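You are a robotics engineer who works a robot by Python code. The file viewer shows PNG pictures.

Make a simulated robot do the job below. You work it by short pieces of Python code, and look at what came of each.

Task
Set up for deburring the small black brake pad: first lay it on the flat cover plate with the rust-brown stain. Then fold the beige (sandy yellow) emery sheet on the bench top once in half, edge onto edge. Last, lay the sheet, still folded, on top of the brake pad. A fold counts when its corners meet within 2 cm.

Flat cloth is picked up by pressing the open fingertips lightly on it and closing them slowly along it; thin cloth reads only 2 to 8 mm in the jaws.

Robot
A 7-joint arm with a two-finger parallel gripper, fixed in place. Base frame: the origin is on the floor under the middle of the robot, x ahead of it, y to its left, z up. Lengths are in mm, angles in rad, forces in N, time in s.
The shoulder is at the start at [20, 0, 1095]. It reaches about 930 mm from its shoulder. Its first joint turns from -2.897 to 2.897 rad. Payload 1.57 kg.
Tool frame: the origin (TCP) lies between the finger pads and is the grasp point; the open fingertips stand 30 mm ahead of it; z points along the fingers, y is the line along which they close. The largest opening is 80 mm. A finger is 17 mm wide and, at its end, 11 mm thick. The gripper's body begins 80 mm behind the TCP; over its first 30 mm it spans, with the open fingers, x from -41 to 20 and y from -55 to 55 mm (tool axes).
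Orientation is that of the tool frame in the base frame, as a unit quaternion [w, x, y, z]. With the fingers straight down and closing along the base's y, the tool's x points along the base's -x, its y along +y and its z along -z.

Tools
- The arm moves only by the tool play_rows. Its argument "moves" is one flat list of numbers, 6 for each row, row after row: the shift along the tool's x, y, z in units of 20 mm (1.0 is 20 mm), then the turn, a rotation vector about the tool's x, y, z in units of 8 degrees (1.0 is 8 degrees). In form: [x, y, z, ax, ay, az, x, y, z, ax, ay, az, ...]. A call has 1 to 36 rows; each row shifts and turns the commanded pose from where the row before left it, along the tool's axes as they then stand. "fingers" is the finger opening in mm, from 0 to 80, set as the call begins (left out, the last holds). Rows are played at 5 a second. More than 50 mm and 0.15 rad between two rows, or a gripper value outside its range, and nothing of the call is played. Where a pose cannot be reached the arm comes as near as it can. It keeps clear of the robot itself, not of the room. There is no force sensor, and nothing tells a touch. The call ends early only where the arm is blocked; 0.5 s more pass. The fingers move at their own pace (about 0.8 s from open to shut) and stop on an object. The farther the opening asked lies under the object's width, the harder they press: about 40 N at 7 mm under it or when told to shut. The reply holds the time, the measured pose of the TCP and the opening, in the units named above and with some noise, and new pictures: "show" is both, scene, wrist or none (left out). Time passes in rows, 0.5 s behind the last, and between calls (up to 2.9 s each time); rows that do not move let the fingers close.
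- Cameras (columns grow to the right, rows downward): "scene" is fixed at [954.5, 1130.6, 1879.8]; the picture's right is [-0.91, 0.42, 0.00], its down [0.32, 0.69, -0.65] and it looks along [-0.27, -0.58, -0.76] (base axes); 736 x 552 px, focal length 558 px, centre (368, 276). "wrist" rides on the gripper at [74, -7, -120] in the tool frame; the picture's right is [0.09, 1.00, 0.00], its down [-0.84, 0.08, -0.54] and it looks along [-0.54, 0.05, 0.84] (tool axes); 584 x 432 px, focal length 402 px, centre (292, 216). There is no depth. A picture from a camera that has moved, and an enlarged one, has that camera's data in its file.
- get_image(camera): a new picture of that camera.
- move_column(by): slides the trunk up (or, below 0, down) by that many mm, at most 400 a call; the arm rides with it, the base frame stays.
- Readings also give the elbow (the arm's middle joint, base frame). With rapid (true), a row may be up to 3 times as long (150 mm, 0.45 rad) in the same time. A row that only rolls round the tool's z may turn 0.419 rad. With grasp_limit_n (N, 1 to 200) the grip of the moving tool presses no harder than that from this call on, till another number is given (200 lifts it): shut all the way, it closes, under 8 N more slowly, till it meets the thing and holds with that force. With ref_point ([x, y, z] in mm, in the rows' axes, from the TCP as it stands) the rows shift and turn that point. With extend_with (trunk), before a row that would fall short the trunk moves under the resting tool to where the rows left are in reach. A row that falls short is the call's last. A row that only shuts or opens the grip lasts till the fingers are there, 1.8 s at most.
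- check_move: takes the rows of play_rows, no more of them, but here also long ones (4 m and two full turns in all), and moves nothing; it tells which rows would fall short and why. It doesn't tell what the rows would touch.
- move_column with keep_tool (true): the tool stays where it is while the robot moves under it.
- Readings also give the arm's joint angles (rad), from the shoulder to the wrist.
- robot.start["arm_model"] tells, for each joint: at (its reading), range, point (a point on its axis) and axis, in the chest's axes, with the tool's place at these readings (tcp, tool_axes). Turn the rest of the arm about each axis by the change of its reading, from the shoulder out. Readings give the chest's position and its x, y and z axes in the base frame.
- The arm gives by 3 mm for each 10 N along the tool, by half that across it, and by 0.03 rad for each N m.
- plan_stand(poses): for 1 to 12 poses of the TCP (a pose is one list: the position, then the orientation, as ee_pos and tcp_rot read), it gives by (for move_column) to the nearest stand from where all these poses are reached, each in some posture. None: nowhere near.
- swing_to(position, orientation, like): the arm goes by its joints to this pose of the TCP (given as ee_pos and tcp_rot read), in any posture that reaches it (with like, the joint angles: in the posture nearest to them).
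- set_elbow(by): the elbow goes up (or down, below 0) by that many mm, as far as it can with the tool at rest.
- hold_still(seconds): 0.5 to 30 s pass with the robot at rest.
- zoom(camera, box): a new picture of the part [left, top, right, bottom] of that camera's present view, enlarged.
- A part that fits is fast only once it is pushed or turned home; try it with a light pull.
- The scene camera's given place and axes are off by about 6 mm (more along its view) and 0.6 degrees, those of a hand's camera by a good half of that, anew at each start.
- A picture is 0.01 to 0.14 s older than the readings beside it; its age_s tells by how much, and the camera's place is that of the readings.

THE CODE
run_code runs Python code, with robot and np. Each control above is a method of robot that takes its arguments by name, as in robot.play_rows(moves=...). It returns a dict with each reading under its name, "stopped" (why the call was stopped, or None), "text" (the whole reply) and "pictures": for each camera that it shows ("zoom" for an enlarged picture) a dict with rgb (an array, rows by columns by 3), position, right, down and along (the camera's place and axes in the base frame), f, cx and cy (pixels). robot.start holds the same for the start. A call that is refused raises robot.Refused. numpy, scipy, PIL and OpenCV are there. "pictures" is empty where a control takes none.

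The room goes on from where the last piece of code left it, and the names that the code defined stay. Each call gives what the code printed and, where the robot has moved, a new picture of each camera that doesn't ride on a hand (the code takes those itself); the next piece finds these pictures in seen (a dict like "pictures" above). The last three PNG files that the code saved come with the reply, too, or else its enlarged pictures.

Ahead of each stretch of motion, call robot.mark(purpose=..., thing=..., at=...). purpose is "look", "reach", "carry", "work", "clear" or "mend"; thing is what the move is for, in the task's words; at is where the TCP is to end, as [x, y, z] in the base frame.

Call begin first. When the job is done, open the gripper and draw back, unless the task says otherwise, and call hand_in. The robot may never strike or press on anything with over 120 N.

Request:
begin()

```text
The code runs in /workdir/runs/start0.
time_s: 0.0
ee_pos: [387.4, 109.5, 1110.2]
tcp_rot: [0.0, 0.0, 1.0, 0.0]
opening: 79.9
joint angles: [-0.229, 0.077, 0.061, 1.939, -0.005, 1.126, 0.293]
elbow: [81.3, 16.8, 1451.3]
trunk travel left (down, up): [-275.0, 205.0]
chest position: [-0.1, -1.7, 1095.3]
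chest axes: [[1.0, 0.0, 0.0], [0.0, 1.0, 0.0], [0.0, 0.0, 1.0]]
at 0 s; pictures: scene
```

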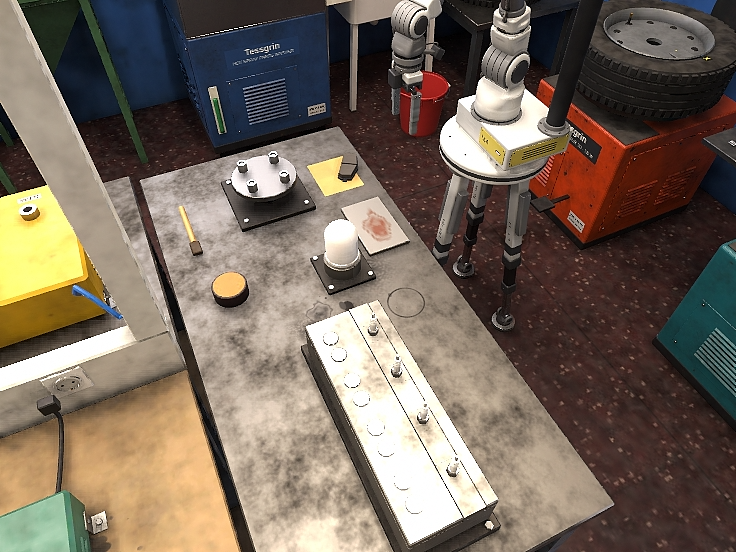

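```python
print(robot.start.keys())
print(robot.start['text'])
print(robot.start['arm_model'])
from PIL import Image
r=robot.zoom(camera='scene',box=[290,135,430,265])
print(r.keys())
z=r['pictures']['zoom'];print({k:v for k,v in z.items() if k!='rgb'}, z['rgb'].shape)
Image.fromarray(z['rgb']).save('z1.png')
r=robot.get_image(camera='wrist')
w=r['pictures']['wrist'];print({k:v for k,v in w.items() if k!='rgb'})
Image.fromarray(w['rgb']).save('w0.png')
```

```text
dict_keys(['stopped', 'text', 'time_s', 'ee_pos', 'tcp_rot', 'opening', 'joint angles', 'elbow', 'trunk travel left (down, up)', 'chest position', 'chest axes', 'pictures', 'arm_model'])
time_s: 0.0
ee_pos: [387.4, 109.5, 1110.2]
tcp_rot: [0.0, 0.0, 1.0, 0.0]
opening: 79.9
joint angles: [-0.229, 0.077, 0.061, 1.939, -0.005, 1.126, 0.293]
elbow: [81.3, 16.8, 1451.3]
trunk travel left (down, up): [-275.0, 205.0]
chest position: [-0.1, -1.7, 1095.3]
chest axes: [[1.0, 0.0, 0.0], [0.0, 1.0, 0.0], [0.0, 0.0, 1.0]]
{'at': [-0.22881, 0.07714, 0.06161, 1.93958, -0.00541, 1.12486, 0.29252], 'range': [[-2.86234, 2.86234], [-1.46608, 2.05949], [-2.56563, 2.56563], [0.03491, 2.56563], [-2.86234, 2.86234], [-2.00713, 2.00713], [-3.00197, 3.00197]], 'point': [[20.0, 0.0, -140.0], [20.0, 0.0, 0.0], [28.1, 1.9, 107.7], [79.7, 16.1, 356.3], [187.9, 48.4, 340.2], [387.6, 108.6, 240.6], [387.6, 108.6, 170.6]], 'axis': [[0.0, 0.0, -1.0], [-0.2268, 0.974, 0.0], [0.0751, 0.0175, 0.997], [-0.2861, 0.9582, 0.0047], [0.864, 0.2601, -0.4312], [-0.2884, 0.9575, -0.0001], [0.0001, -0.0001, -1.0]], 'slides': [False, False, False, False, False, False, False], 'tcp': [387.6, 108.6, 15.6], 'tool_axes': [[-1.0, 0.0, -0.0001], [0.0, 1.0, -0.0001], [0.0001, -0.0001, -1.0]]}
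dict_keys(['stopped', 'text', '4.25 times; it has an f, cx and cy of its own', 'pictures'])
{'position': array([ 954.5, 1130.6, 1879.8]), 'right': array([-0.9052,  0.4249,  0.    ]), 'down': array([ 0.3244,  0.6911, -0.6459]), 'along': array([-0.2745, -0.5847, -0.7634]), 'f': 2368.2, 'cx': 402.0, 'cy': 598.7, 'age_s': 0.08} (552, 736, 3)
{'position': array([ 313.4,  102.1, 1231.9]), 'right': array([-9.190e-02,  9.957e-01, -2.000e-04]), 'down': array([0.8368, 0.0774, 0.542 ]), 'along': array([ 0.5398,  0.0497, -0.8403]), 'f': 401.9, 'cx': 292.0, 'cy': 216.0, 'age_s': 0.035}
at 0 s; pictures: z1.png, w0.png
```

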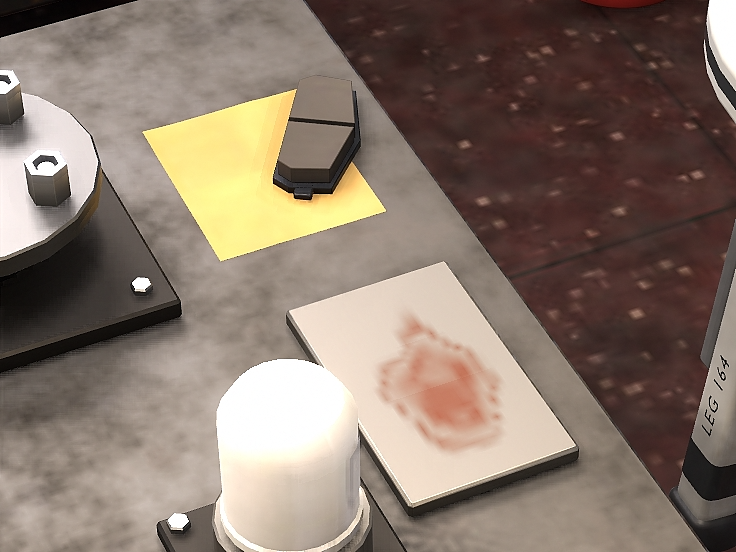

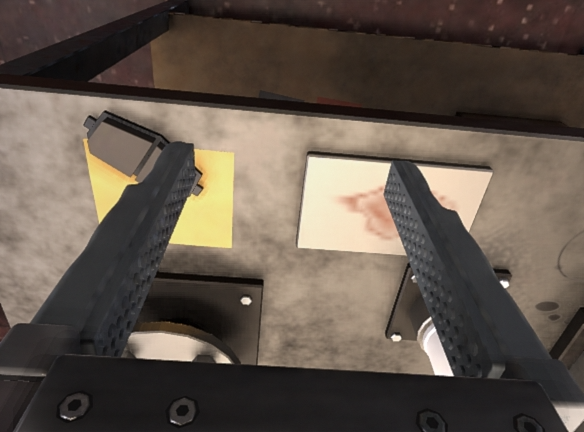

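```python
import pickle
P={}
def Z(name,cam,box):
    r=robot.zoom(camera=cam,box=box); p=r['pictures']['zoom']; P[name]=p
    Image.fromarray(p['rgb']).save(name+'.png'); return p
P['z1']=z;P['w0']=w
Z('s_sheet','scene',[295,140,385,207])
Z('w_sheet','wrist',[70,100,260,260])
Z('w_plate','wrist',[280,120,510,290])
```

```text
at 0 s; pictures: s_sheet.png, w_sheet.png, w_plate.png
```

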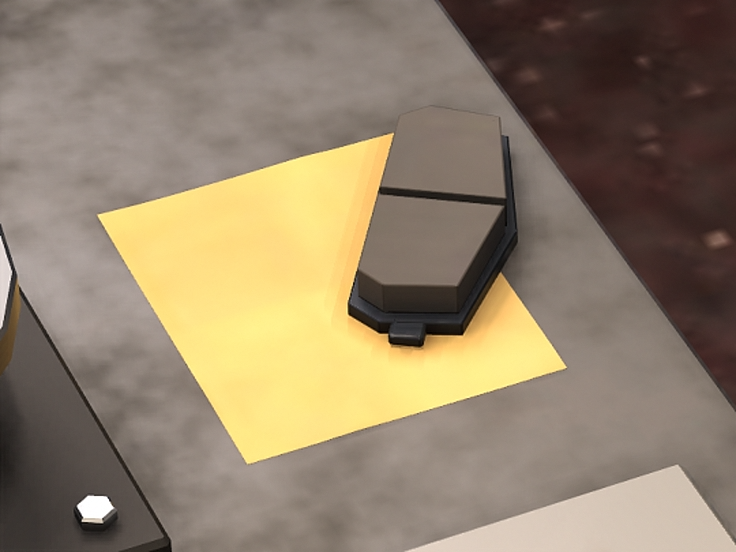

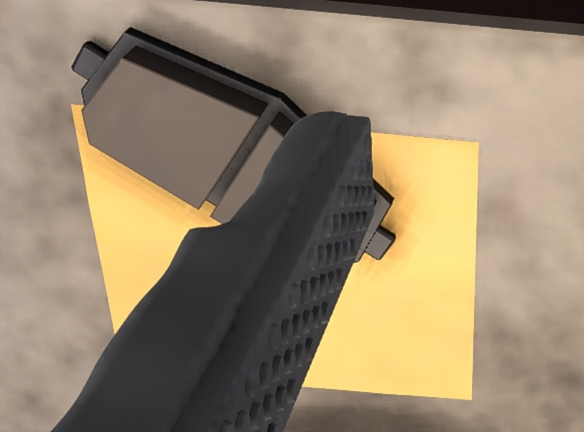

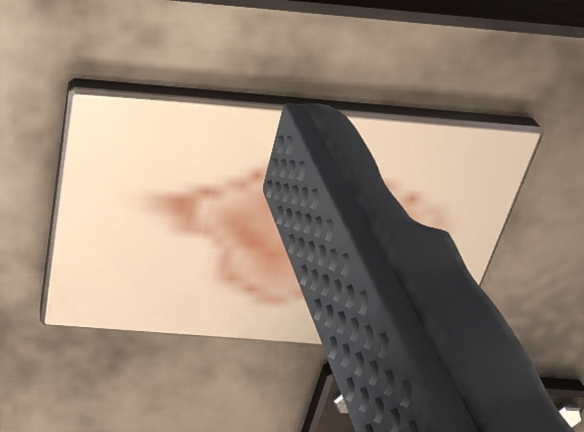

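```python
def ray(p,u,v):
    d=np.array(p['along'])+np.array(p['right'])*(u-p['cx'])/p['f']+np.array(p['down'])*(v-p['cy'])/p['f']
    return np.array(p['position'],float),d/np.linalg.norm(d)
def tri(*obs):
    A=np.zeros((3,3));b=np.zeros(3);R=[]
    for p,u,v in obs:
        if isinstance(p,str):p=P[p]
        o,d=ray(p,u,v);M=np.eye(3)-np.outer(d,d);A+=M;b+=M@o;R.append((o,M))
    X=np.linalg.solve(A,b)
    return X.round(1),[round(float(np.linalg.norm(M@(X-o))),1) for o,M in R]
def onz(p,u,v,zz):
    if isinstance(p,str):p=P[p]
    o,d=ray(p,u,v);return (o+d*(zz-o[2])/d[2]).round(1)
def proj(p,X):
    if isinstance(p,str):p=P[p]
    d=np.array(X)-p['position'];zz=d@p['along']
    return np.array([p['cx']+p['f']*(d@p['right'])/zz,p['cy']+p['f']*(d@p['down'])/zz])
print('sheet near+y',tri(('s_sheet',567,368),('w_sheet',479,142)))
print('sheet far+y',tri(('s_sheet',247,464),('w_sheet',472,400)))
print('plate near -y',tri(('z1',444,262),('w_plate',69,88)))
print('plate near +y',tri(('z1',579,449),('w_plate',543,127)))
print('plate far -y',tri(('z1',287,313),('w_plate',41,323)))
print('pad tab +y',tri(('s_sheet',407,332),('w_sheet',381,245)))
print('pad groove near',tri(('s_sheet',505,202),('w_sheet',267,112)))
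print('pad groove far',tri(('s_sheet',380,190),('w_sheet',205,212)))
```

```text
sheet near+y (array([468.9,  65. , 883. ]), [3.8, 3.8])
sheet far+y (array([582.4,  63.4, 882.6]), [3.2, 3.2])
plate near -y (array([461. , 132.4, 890.8]), [3.9, 3.9])
plate near +y (array([460.8, 309.9, 889. ]), [4.4, 4.4])
plate far -y (array([567.4, 132.8, 891. ]), [4.1, 4.1])
pad tab +y (array([511. ,  30.5, 887.4]), [3.3, 3.3])
pad groove near (array([458.7,  -3. , 899.2]), [2.2, 2.2])
pad groove far (array([495.7, -25.7, 901.5]), [3.1, 3.1])
at 0 s; pictures: none, as the robot has not moved
```

```python
T=882
for n,uv in dict(far_my=(97,215),far_py=(247,464),near_py=(567,368)).items(): print('S',n,onz('s_sheet',*uv,T))
for n,uv in dict(near_my=(71,104),far_py=(472,400),near_py=(479,142)).items(): print('W',n,onz('w_sheet',*uv,T))
print('pad top S')
for uv in [(400,115),(431,105),(500,117),(505,202),(459,287),(382,285),(359,269),(380,190)]: print(uv,onz('s_sheet',*uv,900))
print('pad plate S')
for uv in [(509,137),(517,232),(463,323),(381,321),(349,300),(407,332)]: print(uv,onz('s_sheet',*uv,888))
print('pad top W')
for uv in [(122,59),(85,108),(89,143),(199,208),(261,112)]: print(uv,onz('w_sheet',*uv,900))
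for uv in [(128,30),(283,95),(393,200),(82,60),(381,245)]: print(uv,onz('w_sheet',*uv,888))
Z('s_plate','scene',[335,190,420,258])
Z('s_wide','scene',[200,120,440,300])
```

```text
S far_my [579.2 -73.4 882. ]
S far_py [581.   66.6 882. ]
S near_py [466.6  67.8 882. ]
W near_my [471.3 -76.7 882. ]
W far_py [585.9  61.  882. ]
W near_py [472.5  62.2 882. ]
pad top S
(400, 115) [471.7 -58.1 900. ]
(431, 105) [459.7 -58.6 900. ]
(500, 117) [440.8 -42.4 900. ]
(505, 202) [4.584e+02 5.000e-01 9.000e+02]
(459, 287) [490.6  34.6 900. ]
(382, 285) [513.4  22.8 900. ]
(359, 269) [517.1  11.9 900. ]
(380, 190) [494.2 -23.4 900. ]
pad plate S
(509, 137) [436.3 -45.2 888. ]
(517, 232) [455.3   3.1 888. ]
(463, 323) [491.3  38.7 888. ]
(381, 321) [515.7  26.2 888. ]
(349, 300) [521.1  11.7 888. ]
(407, 332) [510.1  35.  888. ]
pad top W
(122, 59) [446.3 -48.6 900. ]
(85, 108) [464.1 -63.2 900. ]
(89, 143) [476.5 -64.1 900. ]
(199, 208) [497.6 -30.9 900. ]
(261, 112) [460.3  -6.5 900. ]
(128, 30) [441.  -50.5 888. ]
(283, 95) [458.8  -2.5 888. ]
(393, 200) [494.8  32.9 888. ]
(82, 60) [452.6 -67.1 888. ]
(381, 245) [513.5  28.1 888. ]
at 0 s; pictures: s_plate.png, s_wide.png
```

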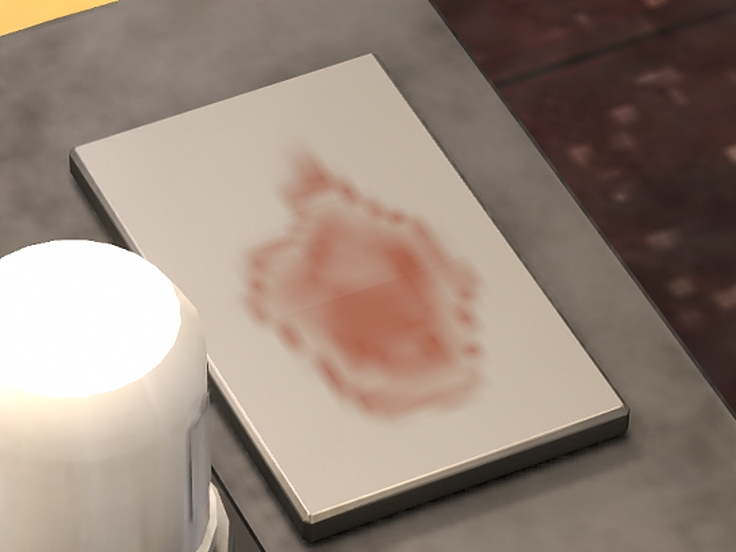

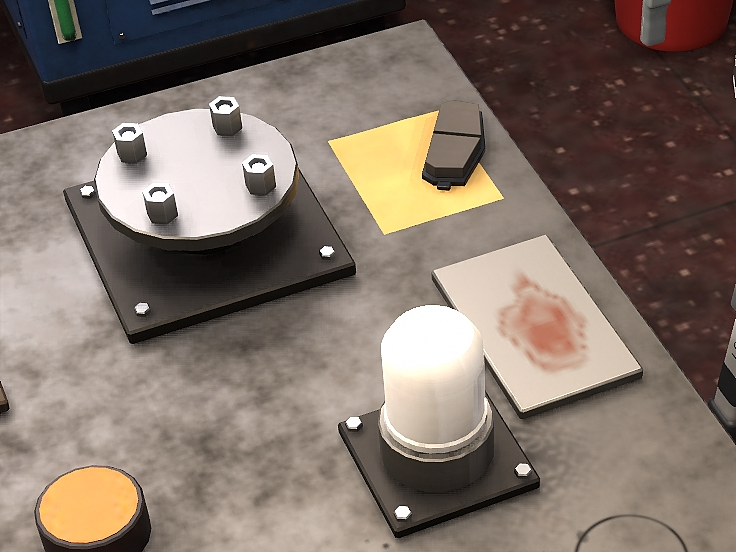

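```python
from scipy.spatial.transform import Rotation as Rot, Slerp
R0=Rot.from_quat([0,1,0,0])  # xyzw: fingers down, closing along y
def ori(yaw,tilt_axis=None,tilt=0):
    r=Rot.from_euler('z',yaw,degrees=True)*R0
    if tilt_axis is not None: r=Rot.from_rotvec(np.radians(tilt)*np.array(tilt_axis,float))*r
    return r
def q2R(q): return Rot.from_quat([q[1],q[2],q[3],q[0]])
C={'p':np.array([387.5,108.8,1110.6]),'R':R0}
def rows_for(poses):
    p,R=C['p'].copy(),C['R'];out=[]
    for pn,Rn in poses:
        d=R.inv().apply(np.array(pn,float)-p);wv=(R.inv()*Rn).as_rotvec()
        out+=list(d/20)+list(np.degrees(wv)/8);p,R=np.array(pn,float),Rn
    return [float(x) for x in out]
def ease(n):
    t=np.arange(1,n+1)/n; return 0.5*t+0.5*(0.5-0.5*np.cos(np.pi*t))
def line(p1,R1,n,p0=None,Ra=None,ctrl=None):
    p0=C['p'] if p0 is None else np.array(p0,float);Ra=C['R'] if Ra is None else Ra
    p1=np.array(p1,float);sl=Slerp([0,1],Rot.concatenate([Ra,R1]));o=[]
    for s in ease(n):
        s=min(s,1.0)
        p=p0+(p1-p0)*s if ctrl is None else (1-s)**2*p0+2*s*(1-s)*np.array(ctrl,float)+s*s*p1
        o.append((p,sl(s)))
    return o
LOG=[]
def play(poses,**kw):
    r=robot.play_rows(moves=rows_for(poses),**kw)
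    C['p'],C['R']=np.array(poses[-1][0],float),poses[-1][1]
    e=(C['R'].inv()*q2R(r['tcp_rot'])).as_rotvec()
    print('t',r['time_s'],'cmd',C['p'].round(1),'ee',r['ee_pos'],'d',(np.array(r['ee_pos'])-C['p']).round(1),'rot err',e.round(3),'open',r['opening'],'stopped',r['stopped'])
    LOG.append((C['p'].copy(),C['R'],r)); return r
def keep(r,name,cam='wrist'):
    p=r['pictures'][cam];P[name]=p;Image.fromarray(p['rgb']).save(name+'.png');return p
tgt=[480,-15,985]
path=line(tgt,ori(57.4),10,ctrl=[465,0,1075])
print(robot.check_move(moves=rows_for(path))['text'])
robot.mark(purpose='reach',thing='brake pad',at=[480,-15,916])
r=play(path,fingers=72,show='wrist');keep(r,'w1');print(r['text'])
```

```text
every row is in reach
t 2.4 cmd [480. -15. 985.] ee [479.0, -13.9, 984.7] d [-1.   1.1 -0.3] rot err [-0.005  0.002 -0.002] open 72.0 stopped None
time_s: 2.4
ee_pos: [479.0, -13.9, 984.7]
tcp_rot: [-0.002, -0.481, 0.877, 0.002]
opening: 72.0
joint angles: [0.094, 0.433, 0.077, 1.857, -0.042, 0.857, -0.998]
elbow: [202.9, -11.2, 1405.3]
joints allow a turn about the tool's z of: [4.887, -2.793]
trunk travel left (down, up): [-275.0, 205.0]
chest position: [0.0, -1.8, 1095.3]
chest axes: [[1.0, 0.0, -0.0001], [0.0, 1.0, 0.0001], [0.0001, -0.0001, 1.0]]
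at 2 s; pictures: scene, w1.png
```

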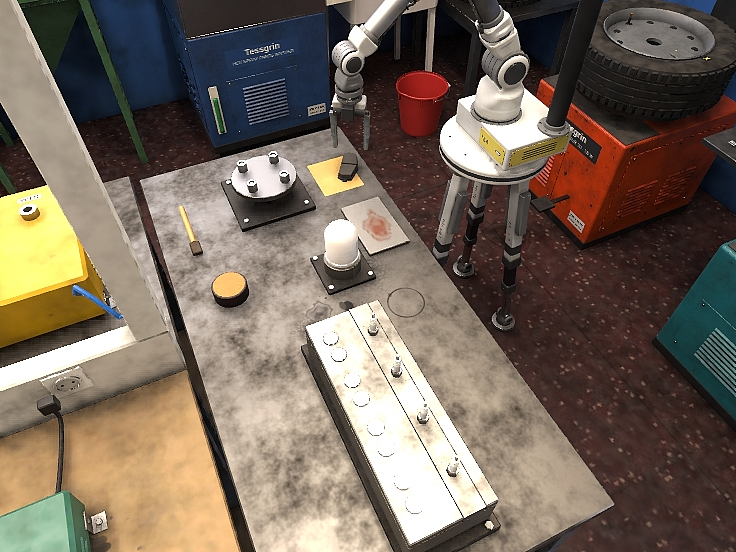

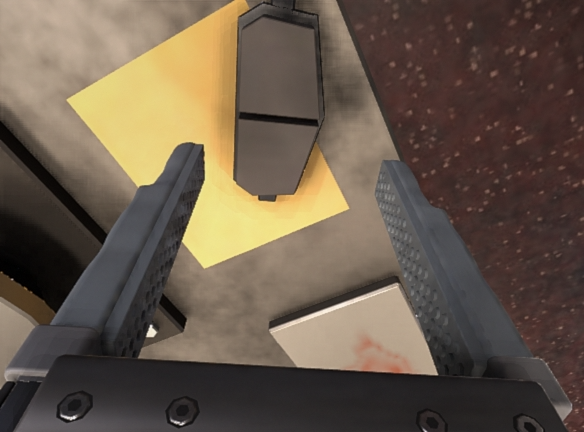

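```python
Z('w1_pad','wrist',[150,0,410,215])
Z('w1_sheet','wrist',[180,150,420,340])
Z('s1_f','scene',[305,95,405,200])
```

```text
at 2 s; pictures: w1_pad.png, w1_sheet.png, s1_f.png
```

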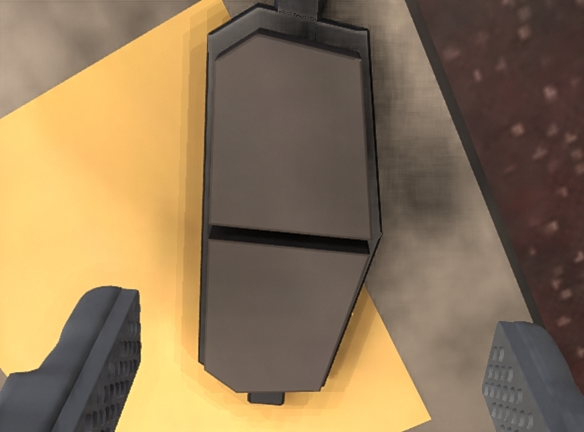

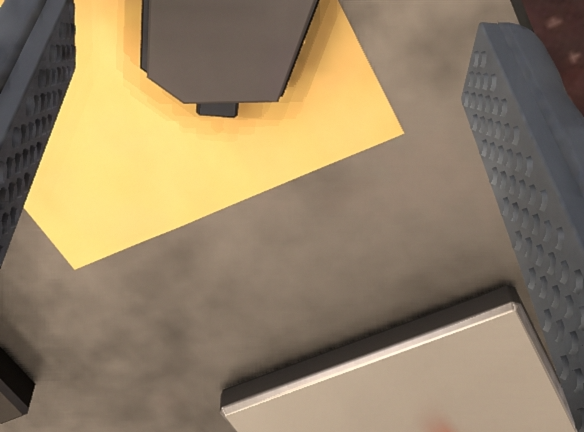

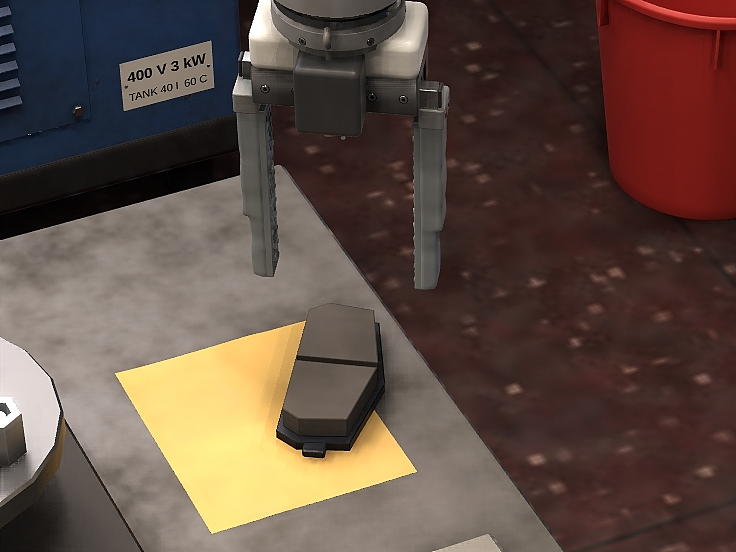

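```python
print('near+y',tri(('w1_sheet',404,133),('w_sheet',479,142)),tri(('w1_sheet',404,133),('s_sheet',567,368)))
print('far+y',tri(('w1_sheet',75,269),('w_sheet',472,400)),tri(('w1_sheet',75,269),('s_sheet',247,464)))
print('far-y',tri(('w1',66.5,99.5),('s_sheet',97,215)))
print('plate near -y',tri(('w1_sheet',516,304),('w_plate',69,88)))
print('plate far -y',tri(('w1_sheet',222,410),('w_plate',41,323)))
print('pad top corner',tri(('w1_pad',360,58),('w_sheet',122,59)),tri(('w1_pad',360,58),('s_sheet',500,117)))
print('pad top corner',tri(('w1_pad',259,37),('w_sheet',85,108)),tri(('w1_pad',259,37),('s_sheet',431,105)))
print('pad top corner',tri(('w1_pad',215,60),('w_sheet',89,143)),tri(('w1_pad',215,60),('s_sheet',400,115)))
for uv in [(215,60),(259,37),(360,58),(371,247),(320,391),(238,392),(204,367),(209,231)]: print(uv,onz('w1_pad',*uv,899))
for uv in [(207,36),(369,30),(381,236),(199,362),(266,404)]: print(uv,onz('w1_pad',*uv,887))
# fingertips
ee=np.array(LOG[-1][2]['ee_pos']);Rm=q2R(LOG[-1][2]['tcp_rot'])
for sy in (-1,1):
  for sx in (-1,1):
    X=ee+Rm.apply([8.5*sx,36*sy,30]);print(sx,sy,proj('w1_pad',X).round(0),proj('s1_f',X).round(0))
```

```text
near+y (array([474.9,  61.8, 877.4]), [0.3, 0.3]) (array([470.2,  63.1, 878.8]), [5.2, 5.2])
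far+y (array([589.4,  60.5, 877.7]), [0.2, 0.2]) (array([583.7,  61. , 879.9]), [4.6, 4.6])
far-y (array([581.8, -76.6, 883.1]), [4.1, 4.1])
plate near -y (array([466.5, 130.5, 887.6]), [0.7, 0.7])
plate far -y (array([573.6, 130.5, 887.9]), [0.0, 0.0])
pad top corner (array([448.4, -50.5, 895.4]), [0.3, 0.3]) (array([443.8, -48.5, 896.3]), [5.2, 5.2])
pad top corner (array([467.2, -65.6, 894.7]), [0.7, 0.7]) (array([463. , -63.4, 898.1]), [4.9, 4.9])
pad top corner (array([479. , -66. , 895.9]), [0.5, 0.5]) (array([474.6, -63.7, 897.7]), [4.9, 4.9])
(215, 60) [478.9 -66.  899. ]
(259, 37) [467.4 -65.5 899. ]
(360, 58) [448.6 -50.8 899. ]
(371, 247) [465.7  -8.3 899. ]
(320, 391) [497.6  24.5 899. ]
(238, 392) [519.1  13.7 899. ]
(204, 367) [523.7   2.1 899. ]
(209, 231) [501.5 -31.6 899. ]
(207, 36) [479.8 -70.6 887. ]
(369, 30) [444.1 -53.7 887. ]
(381, 236) [463.1  -5.6 887. ]
(199, 362) [528.7   4.7 887. ]
(266, 404) [517.8  27.  887. ]
-1 -1 [144. 367.] [256. 279.]
1 -1 [142. 292.] [261. 259.]
-1 1 [482. 395.] [395. 290.]
1 1 [499. 323.] [400. 270.]
at 2 s; pictures: none, as the robot has not moved
```

```python
robot.mark(purpose='reach',thing='brake pad',at=[484,-19,911.5])
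r=play(line([484,-19,911.5],ori(57),6),show='wrist');keep(r,'w2')
r=play([(C['p'],C['R'])],fingers=0,grasp_limit_n=35,show='wrist');keep(r,'w3')
Z('s3','scene',[305,125,395,200])
```

```text
t 4.0 cmd [484.  -19.  911.5] ee [485.6, -18.5, 910.6] d [ 1.6  0.5 -0.9] rot err [-0.002 -0.001  0.   ] open 72.0 stopped None
t 5.2 cmd [484.  -19.  911.5] ee [485.2, -18.6, 910.4] d [ 1.2  0.4 -1.1] rot err [ 0.003 -0.001  0.   ] open 50.8 stopped None
at 5 s; pictures: scene, w2.png, w3.png, s3.png
```

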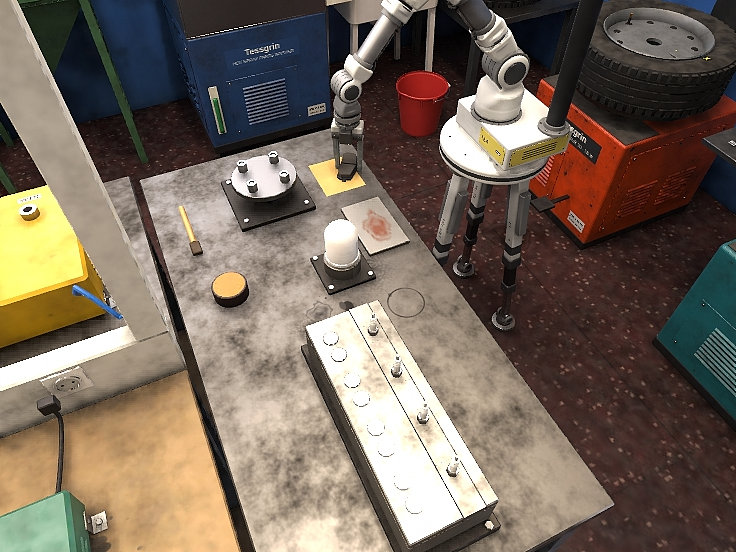

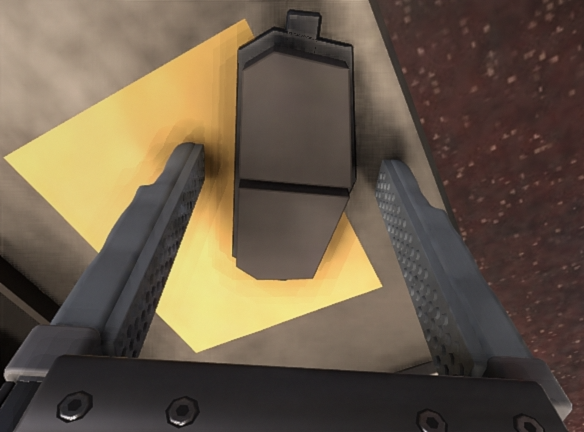

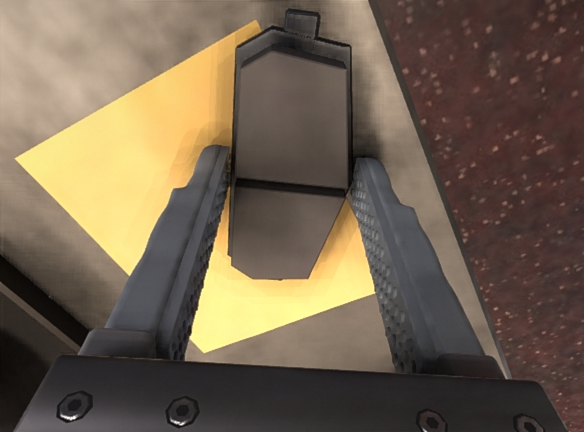

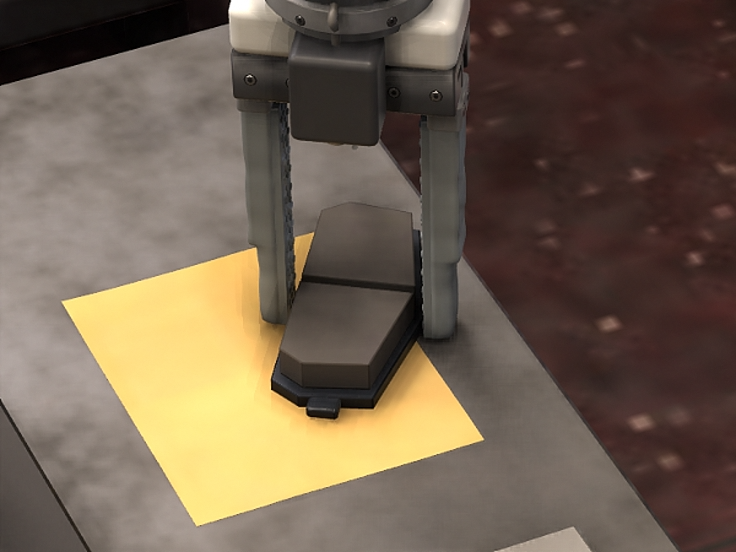

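```python
robot.mark(purpose='carry',thing='brake pad',at=[519,220,921])
r=play(line([486,-10,950],ori(59),5,ctrl=[484,-19,940]),show='wrist');keep(r,'w4')
Z('s4','scene',[300,110,420,210])
```

```text
t 6.6 cmd [486. -10. 950.] ee [485.5, -10.5, 949.6] d [-0.5 -0.5 -0.4] rot err [-0.003  0.001  0.   ] open 50.8 stopped None
at 7 s; pictures: scene, w4.png, s4.png
```

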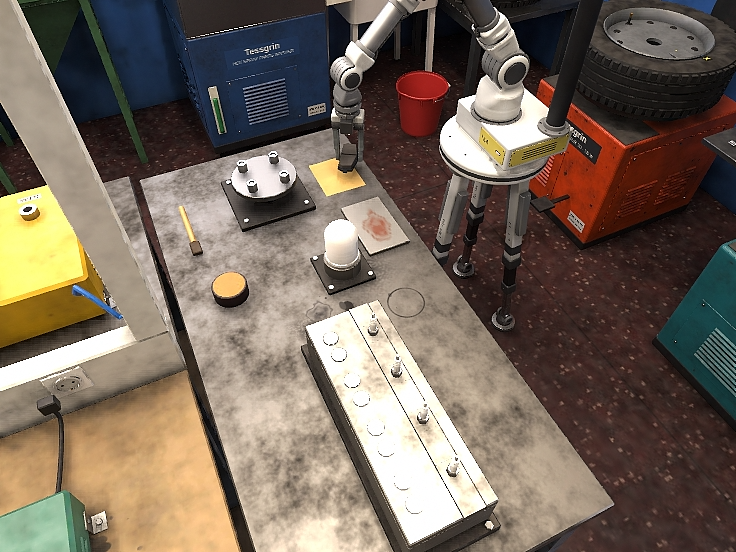

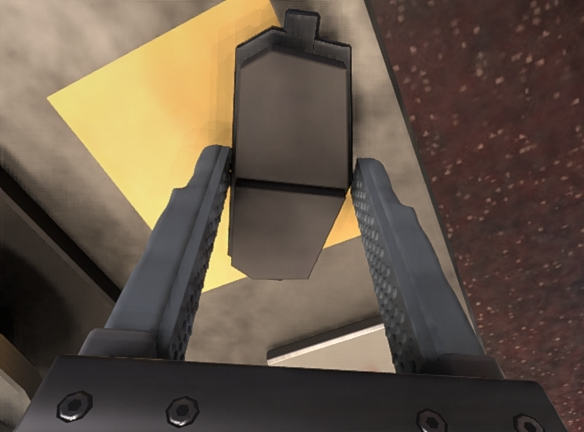

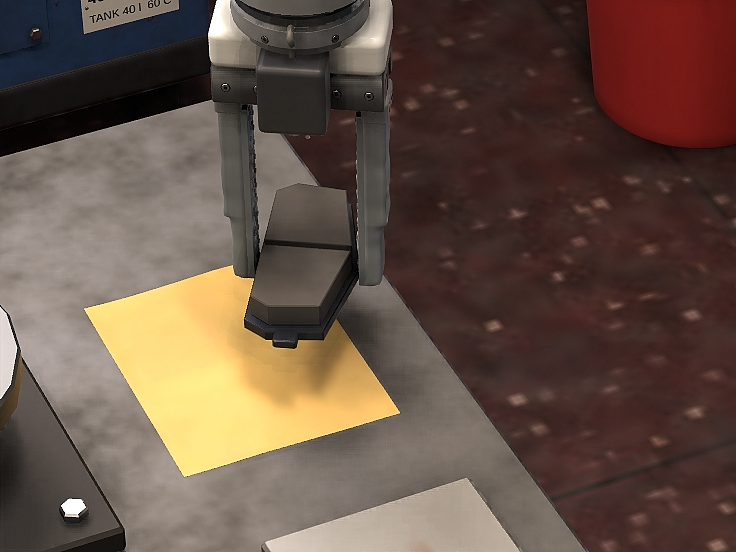

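```python
print('lamp base',[onz('s_wide',*uv,886) for uv in [(339,425),(398,531),(539,480)]])
print('hub base',[onz('s_wide',*uv,888) for uv in [(355,266),(131,337),(64,190)]])
print('plate',onz('w_plate',69,88,888),onz('w_plate',543,127,888),onz('w_plate',41,323,888))
p1=[519,219,936]
path=line(p1,ori(90),10,ctrl=[510,160,965])
path+=line([519,219,920.5],ori(90),4,p0=p1,Ra=ori(90))
print(robot.check_move(moves=rows_for(path))['text'])
r=play(path,show='wrist');keep(r,'w5')
Z('s5','scene',[325,165,430,265])
```

```text
lamp base [array([698.6, 261.4, 886. ]), array([697.6, 378.8, 886. ]), array([581.4, 378.6, 886. ])]
hub base [array([620.6,  99.4, 888. ]), array([817.6, 100.7, 888. ]), array([ 817.5, -101.9,  888. ])]
plate [465.6 130.2 888. ] [465.  308.2 888. ] [573.5 130.5 888. ]
every row is in reach
t 9.6 cmd [519.  219.  920.5] ee [520.3, 217.7, 923.0] d [ 1.3 -1.3  2.5] rot err [ 0.004 -0.004  0.003] open 50.8 stopped None
at 10 s; pictures: scene, w5.png, s5.png
```

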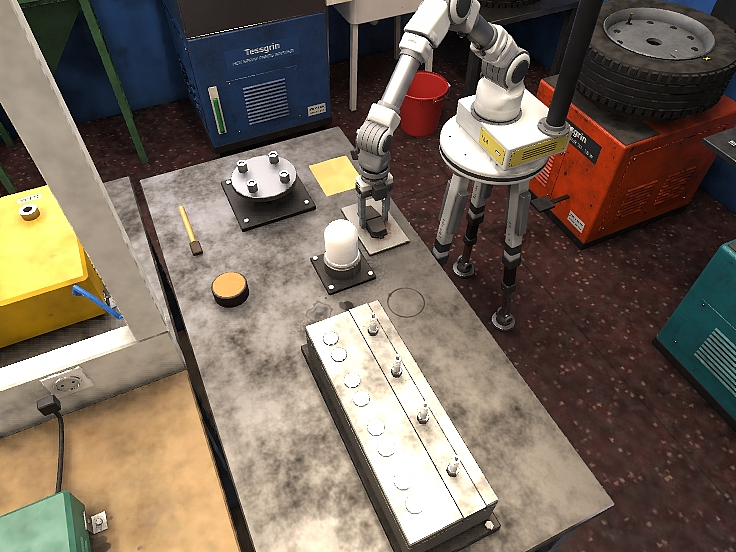

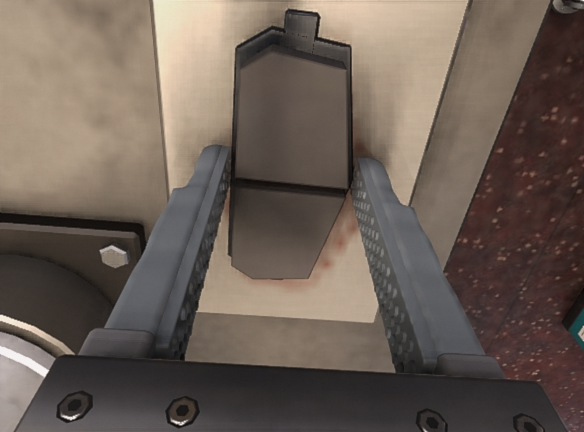

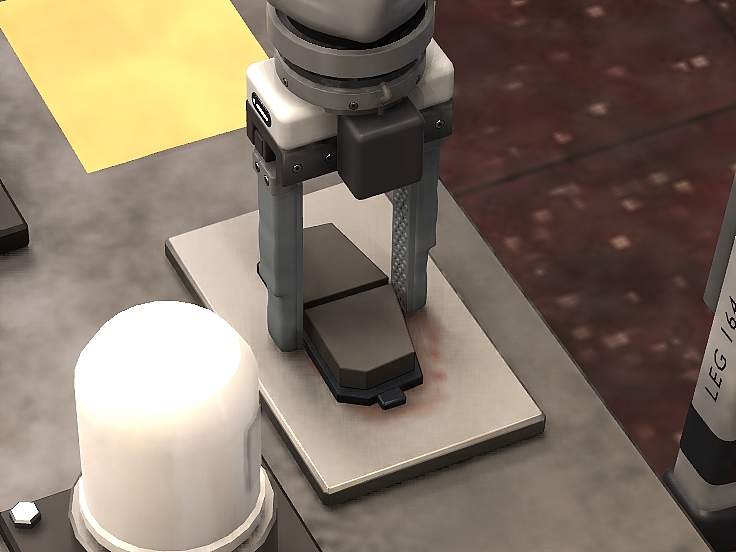

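```python
robot.mark(purpose='clear',thing='brake pad',at=[519,212,962])
path=[(np.array([519,219,922.0]),ori(90)),(np.array([519,219,923.0]),ori(90))]+line([519,212,962],ori(88),4,p0=[519,219,923],ctrl=[519,219,950])
r=play(path,fingers=68,show='wrist');keep(r,'w6')
robot.mark(purpose='reach',thing='emery sheet',at=[527,-62,945])
path=line([527,-62,945],ori(0),14,ctrl=[520,30,1000])
r=play(path,fingers=32,show='wrist');keep(r,'w7')
Z('s7','scene',[295,120,425,260])
```

```text
t 11.1 cmd [519. 212. 962.] ee [518.5, 212.5, 960.6] d [-0.5  0.5 -1.4] rot err [ 0.004  0.001 -0.001] open 68.7 stopped None
t 14.4 cmd [527. -62. 945.] ee [526.5, -62.6, 943.9] d [-0.5 -0.6 -1.1] rot err [ 0.     0.    -0.002] open 32.5 stopped None
at 14 s; pictures: scene, w6.png, w7.png, s7.png
```

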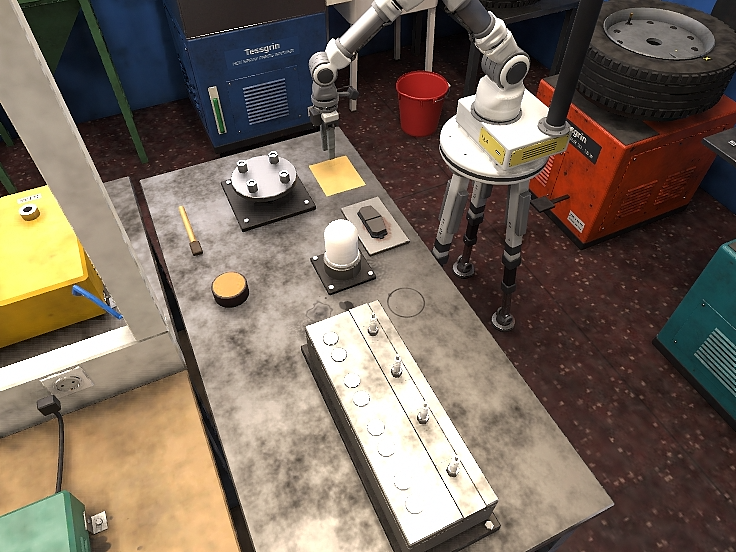

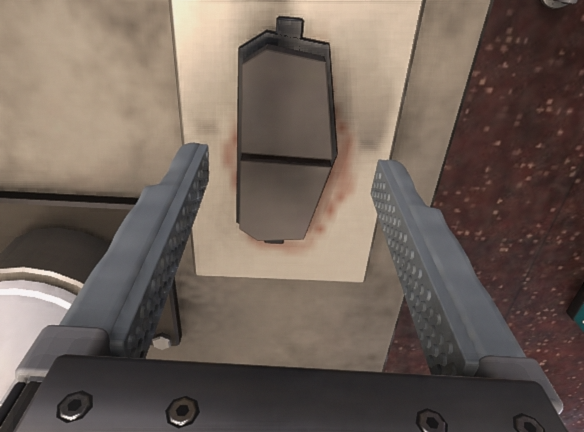

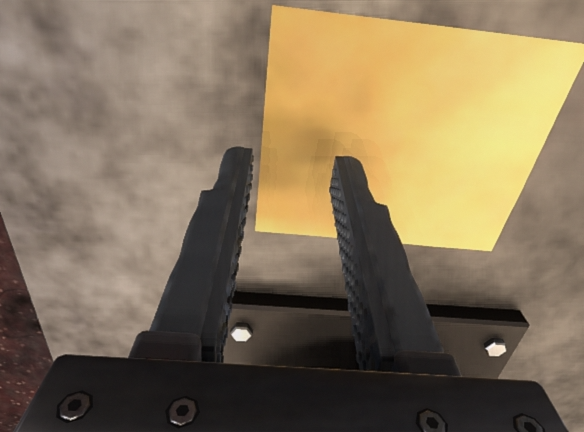

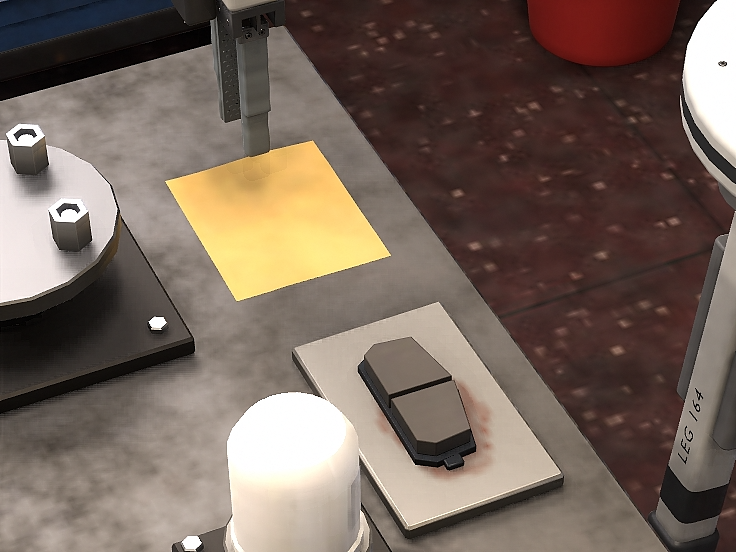

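```python
import cv2
def ymask(rgb):
    h=cv2.cvtColor(rgb,cv2.COLOR_RGB2HSV).astype(int)
    return ((h[...,0]>=12)&(h[...,0]<=32)&(h[...,1]>95)&(h[...,2]>110)).astype(np.uint8)
def refine(name,u,v):
    im=P[name]['rgb'].astype(np.float32);g=(im[...,0]-im[...,2])
    g=cv2.GaussianBlur(g,(0,0),0.8)
    c=cv2.cornerSubPix(g,np.array([[[u,v]]],np.float32),(5,5),(-1,-1),(3,50,0.001))[0,0]
    return name,float(c[0])+.5,float(c[1])+.5
obs={'near-y':[refine('w3',257,19),refine('w7',273,5)],
'far-y':[refine('w3',15,157),refine('w4',47,98),refine('w7',256,231)],
'far+y':[refine('w3',204,352),refine('w7',492,251)]}
for k,o in obs.items(): print(k,o,tri(*o))
for uv in [(273,5),(256,231),(492,251),(586,43)]: print(onz('w7',*uv,879))
for uv in [(166,181),(238,300),(390,255),(314,141)]: print(onz('s7',*uv,879))
print('plate',tri(('w5',377,321),('w6',363,282)))
print('pad',[onz('w6',*uv,907) for uv in [(242,60),(274,47),(326,61),(331,162),(303,239),(256,239),(241,229),(241,158)]])
Z('w7z','wrist',[230,0,584,262])
```

```text
near-y [('w3', 256.1667785644531, 19.801982879638672), ('w7', 272.4735412597656, 5.0257568359375)] (array([468. , -75.4, 894.8]), [1.1, 1.1])
far-y [('w3', 14.545839309692383, 158.8075408935547), ('w4', 46.33074951171875, 97.70838928222656), ('w7', 255.05142211914062, 230.69313049316406)] (array([582.8, -77.1, 881.4]), [1.5, 0.4, 1.3])
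far+y [('w3', 203.916748046875, 353.5007019042969), ('w7', 491.63824462890625, 251.01084899902344)] (array([583.8,  59.5, 881.4]), [1.4, 1.4])
[470.6 -76.1 879. ]
[585.2 -77.9 879. ]
[586.8  60.8 879. ]
[472.5  60.1 879. ]
[573.  -75.4 879. ]
[574.8  64.  879. ]
[461.9  65.8 879. ]
[458.6 -72.4 879. ]
plate (array([466.4, 309.2, 888.2]), [0.7, 0.7])
pad [array([541.6, 174.3, 907. ]), array([528.5, 168.5, 907. ]), array([506.7, 172.6, 907. ]), array([499.5, 218.3, 907. ]), array([509.4, 264.4, 907. ]), array([534.7, 265.9, 907. ]), array([542.7, 259.8, 907. ]), array([542.4, 218.7, 907. ])]
at 14 s; pictures: w7z.png
```

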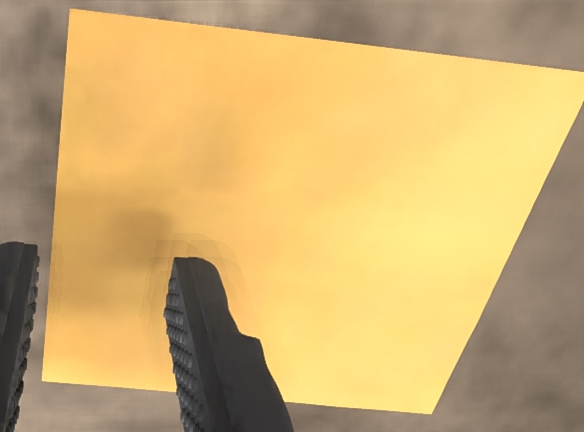

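```python
def tcp_avg(n=6):
    # TCP as implied by the wrist camera's place (standing still)
    o=[]
    for i in range(n):
        p=robot.get_image(camera='wrist')['pictures']['wrist']
        o.append(np.array(p['position'])-C['R'].apply([74,-7,-120]))
    return np.mean(o,0).round(2),np.std(o,0).round(2)
print(tcp_avg(4))
robot.mark(purpose='reach',thing='emery sheet',at=[528,-60,908.5])
path=line([528,-60,915],ori(0),4)+line([528,-60,908.5],ori(0),3,p0=[528,-60,915])
r=play(path,fingers=28,show='wrist');keep(r,'w8')
print(tcp_avg(4))
Z('w8z','wrist',[200,90,400,240])
Z('s8','scene',[295,135,385,202])
```

```text
(array([527. , -63.5, 945.8]), array([0., 0., 0.]))
t 16.0 cmd [528.  -60.  908.5] ee [528.2, -60.5, 910.6] d [ 0.2 -0.5  2.1] rot err [ 0.     0.    -0.002] open 28.8 stopped None
(array([529. , -61.1, 912.1]), array([0., 0., 0.]))
at 16 s; pictures: scene, w8.png, w8z.png, s8.png
```

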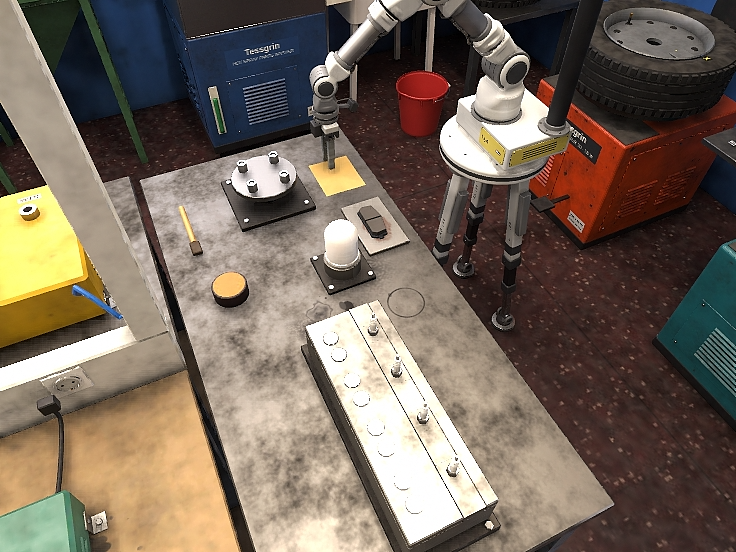

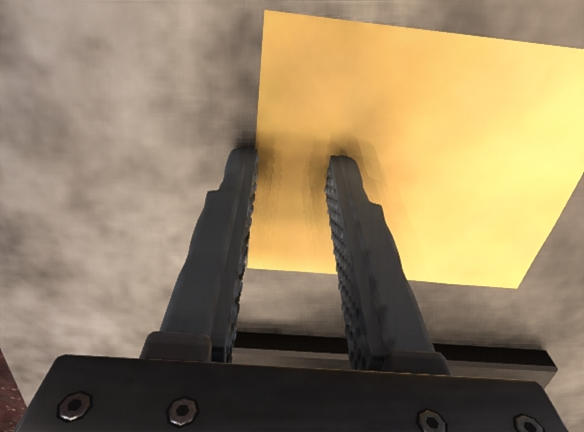

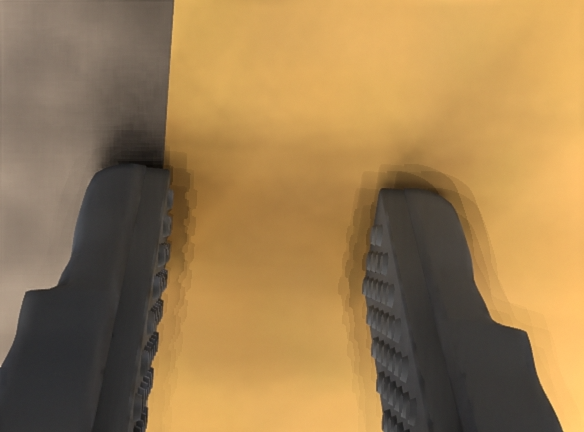

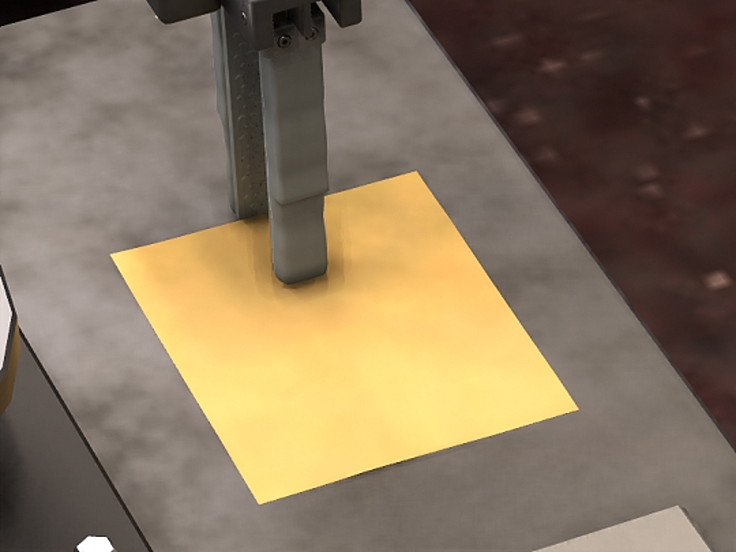

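```python
robot.mark(purpose='work',thing='emery sheet',at=[528,-60,909])
r=play([(np.array([528,-60,909.0]),ori(0))]*3,fingers=0,grasp_limit_n=7.5,show='wrist');keep(r,'w9')
Z('w9z','wrist',[200,60,400,240])
Z('s9','scene',[295,135,385,202])
```

```text
t 18.4 cmd [528. -60. 909.] ee [528.1, -60.3, 910.6] d [ 0.1 -0.3  1.6] rot err [-0.004 -0.006 -0.002] open 1.4 stopped None
at 18 s; pictures: scene, w9.png, w9z.png, s9.png
```

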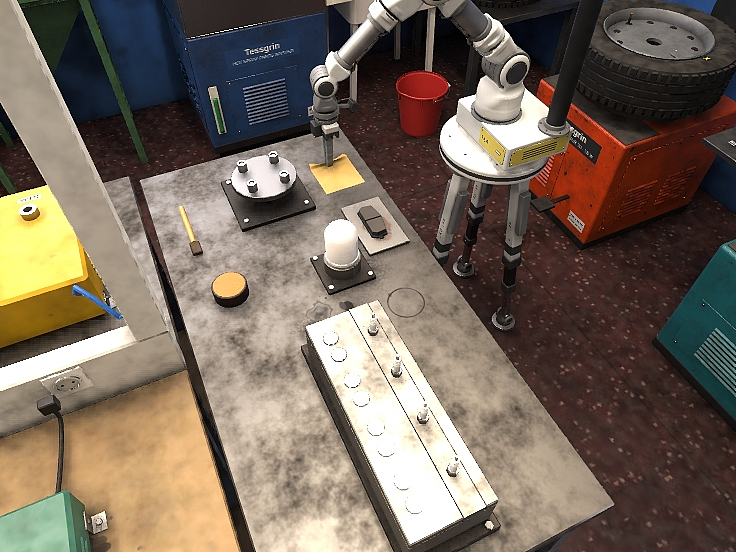

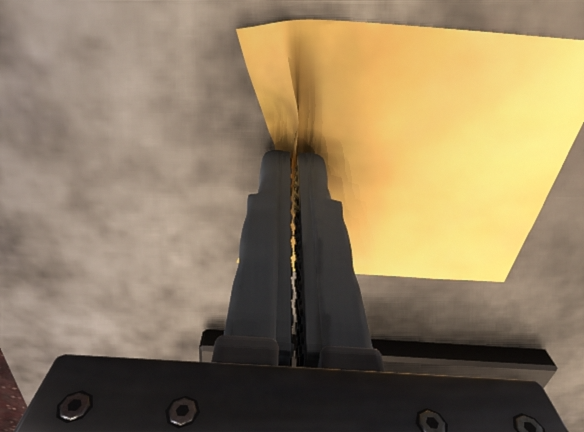

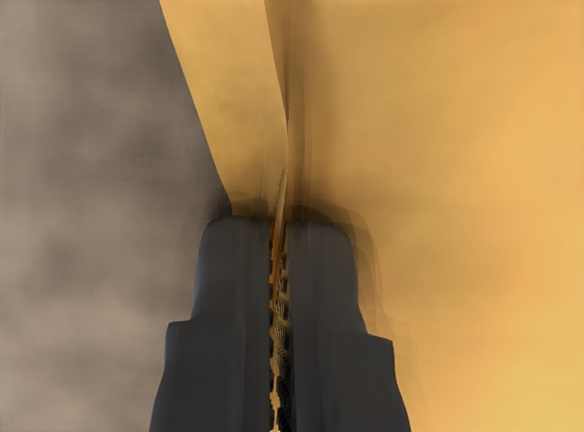

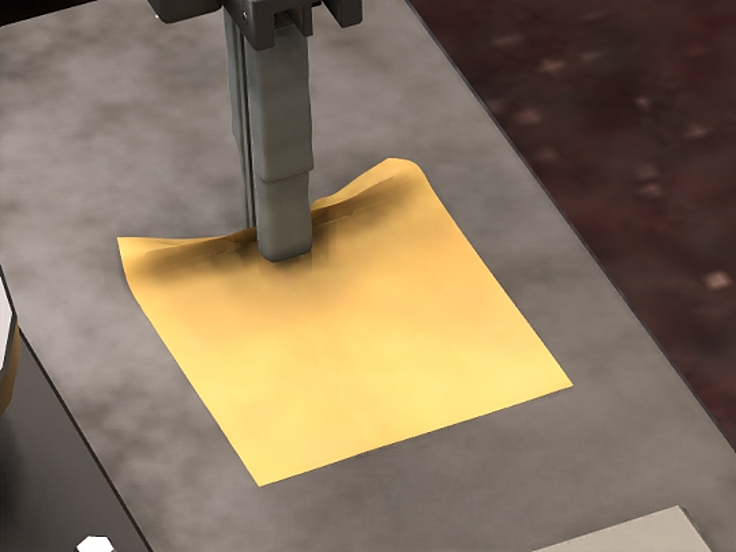

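```python
print('far+y',onz('w9',505,282,880.5),'scene',onz('s9',259,486,880.5),onz('s9',573,385,880.5))
from scipy.interpolate import CubicSpline, PchipInterpolator
B=880.5
def tip_pose(x,y,h,th,yaw=0):
    R=Rot.from_euler('z',yaw,degrees=True)*Rot.from_euler('x',-th,degrees=True)*R0
    return np.array([x,y,B+h])-R.apply([0,0,30]),R
def tip_path(W,n):
    W=np.array(W,float);s=np.r_[0,np.cumsum(np.linalg.norm(np.diff(W[:,:3],axis=0),axis=1)+0.3*np.abs(np.diff(W[:,3:],axis=0)).sum(1))]
    f=PchipInterpolator(s/s[-1],W);return [tip_pose(*f(min(t,1))) for t in ease(n)]
W=[(528,-60,-1.5,0),(528,-58,12,0),(528,-52,26,4),(528,-42,38,10),(528,-29,45,18),(528,-16,46,25)]
path=tip_path(W,10)
print(robot.check_move(moves=rows_for(path+tip_path([W[-1],(528,18,18,45)],5)))['text'])
robot.mark(purpose='work',thing='emery sheet',at=[float(v) for v in tip_pose(528,18,18,45)[0]])
r=play(path,show='wrist');keep(r,'w10')
Z('s10','scene',[295,135,385,202])
```

```text
far+y [581.5  52.2 880.5] scene [573.4  58.2 880.5] [458.9  56.  880.5]
every row is in reach
t 20.9 cmd [528.   -3.3 953.7] ee [528.4, -3.0, 953.7] d [0.4 0.3 0. ] rot err [-0.001 -0.003  0.003] open 1.4 stopped None
at 21 s; pictures: scene, w10.png, s10.png
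```

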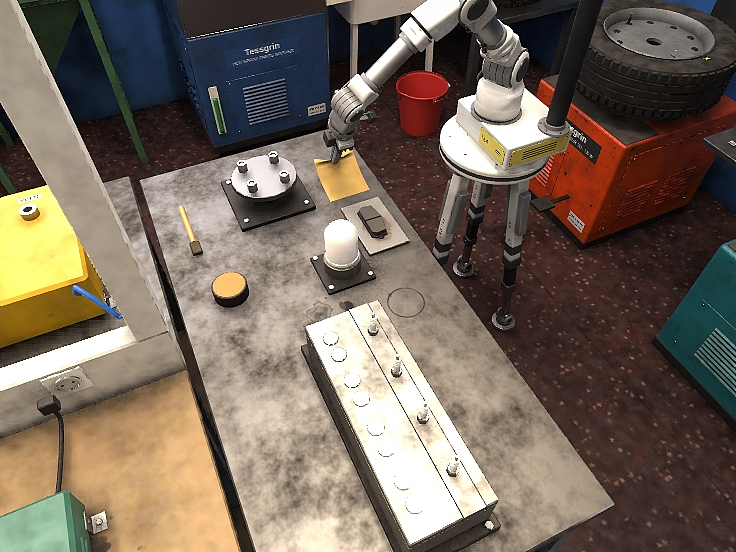

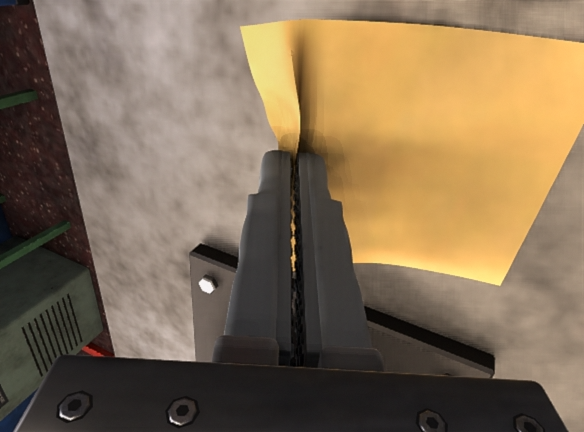

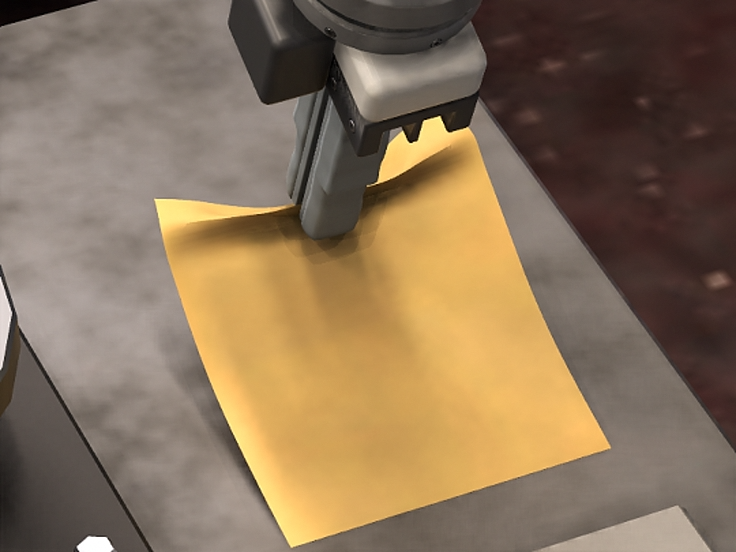

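```python
print('far+y',onz('w10',500,285,880.5),'scene',onz('s10',291,547,880.5),onz('s10',610,448,880.5))
# near side edge in the wrist picture, assuming x stays ~469
def onx(p,u,v,xx):
    if isinstance(p,str):p=P[p]
    o,d=ray(p,u,v);return (o+d*(xx-o[0])/d[0]).round(1)
for uv in [(355,264),(380,263),(410,265),(440,271),(470,278),(500,285)]: print('far side',onx('w10',*uv,582))
for uv in [(155,199),(165,250),(185,315),(205,370),(240,450),(265,500),(291,547)]: print('far side S',onx('s10',*uv,573.5))
Z('w10z','wrist',[200,0,584,300])
Z('s10b','scene',[290,120,420,250])
```

```text
far+y [583.4  82.5 880.5] scene [575.3  89.9 880.5] [461.3  90.1 880.5]
far side [582.   13.6 905.3]
far side [582.   24.6 897.7]
far side [582.   38.8 891. ]
far side [582.   53.4 887.5]
far side [582.   67.9 884.9]
far side [582.   82.1 882.4]
far side S [573.5 -22.  940.7]
far side S [573.5 -16.4 923.7]
far side S [573.5  -1.7 907.4]
far side S [573.5  13.9 895.8]
far side S [573.5  42.5 883.7]
far side S [573.5  63.3 878.6]
far side S [573.5  85.  875.8]
at 21 s; pictures: w10z.png, s10b.png
```

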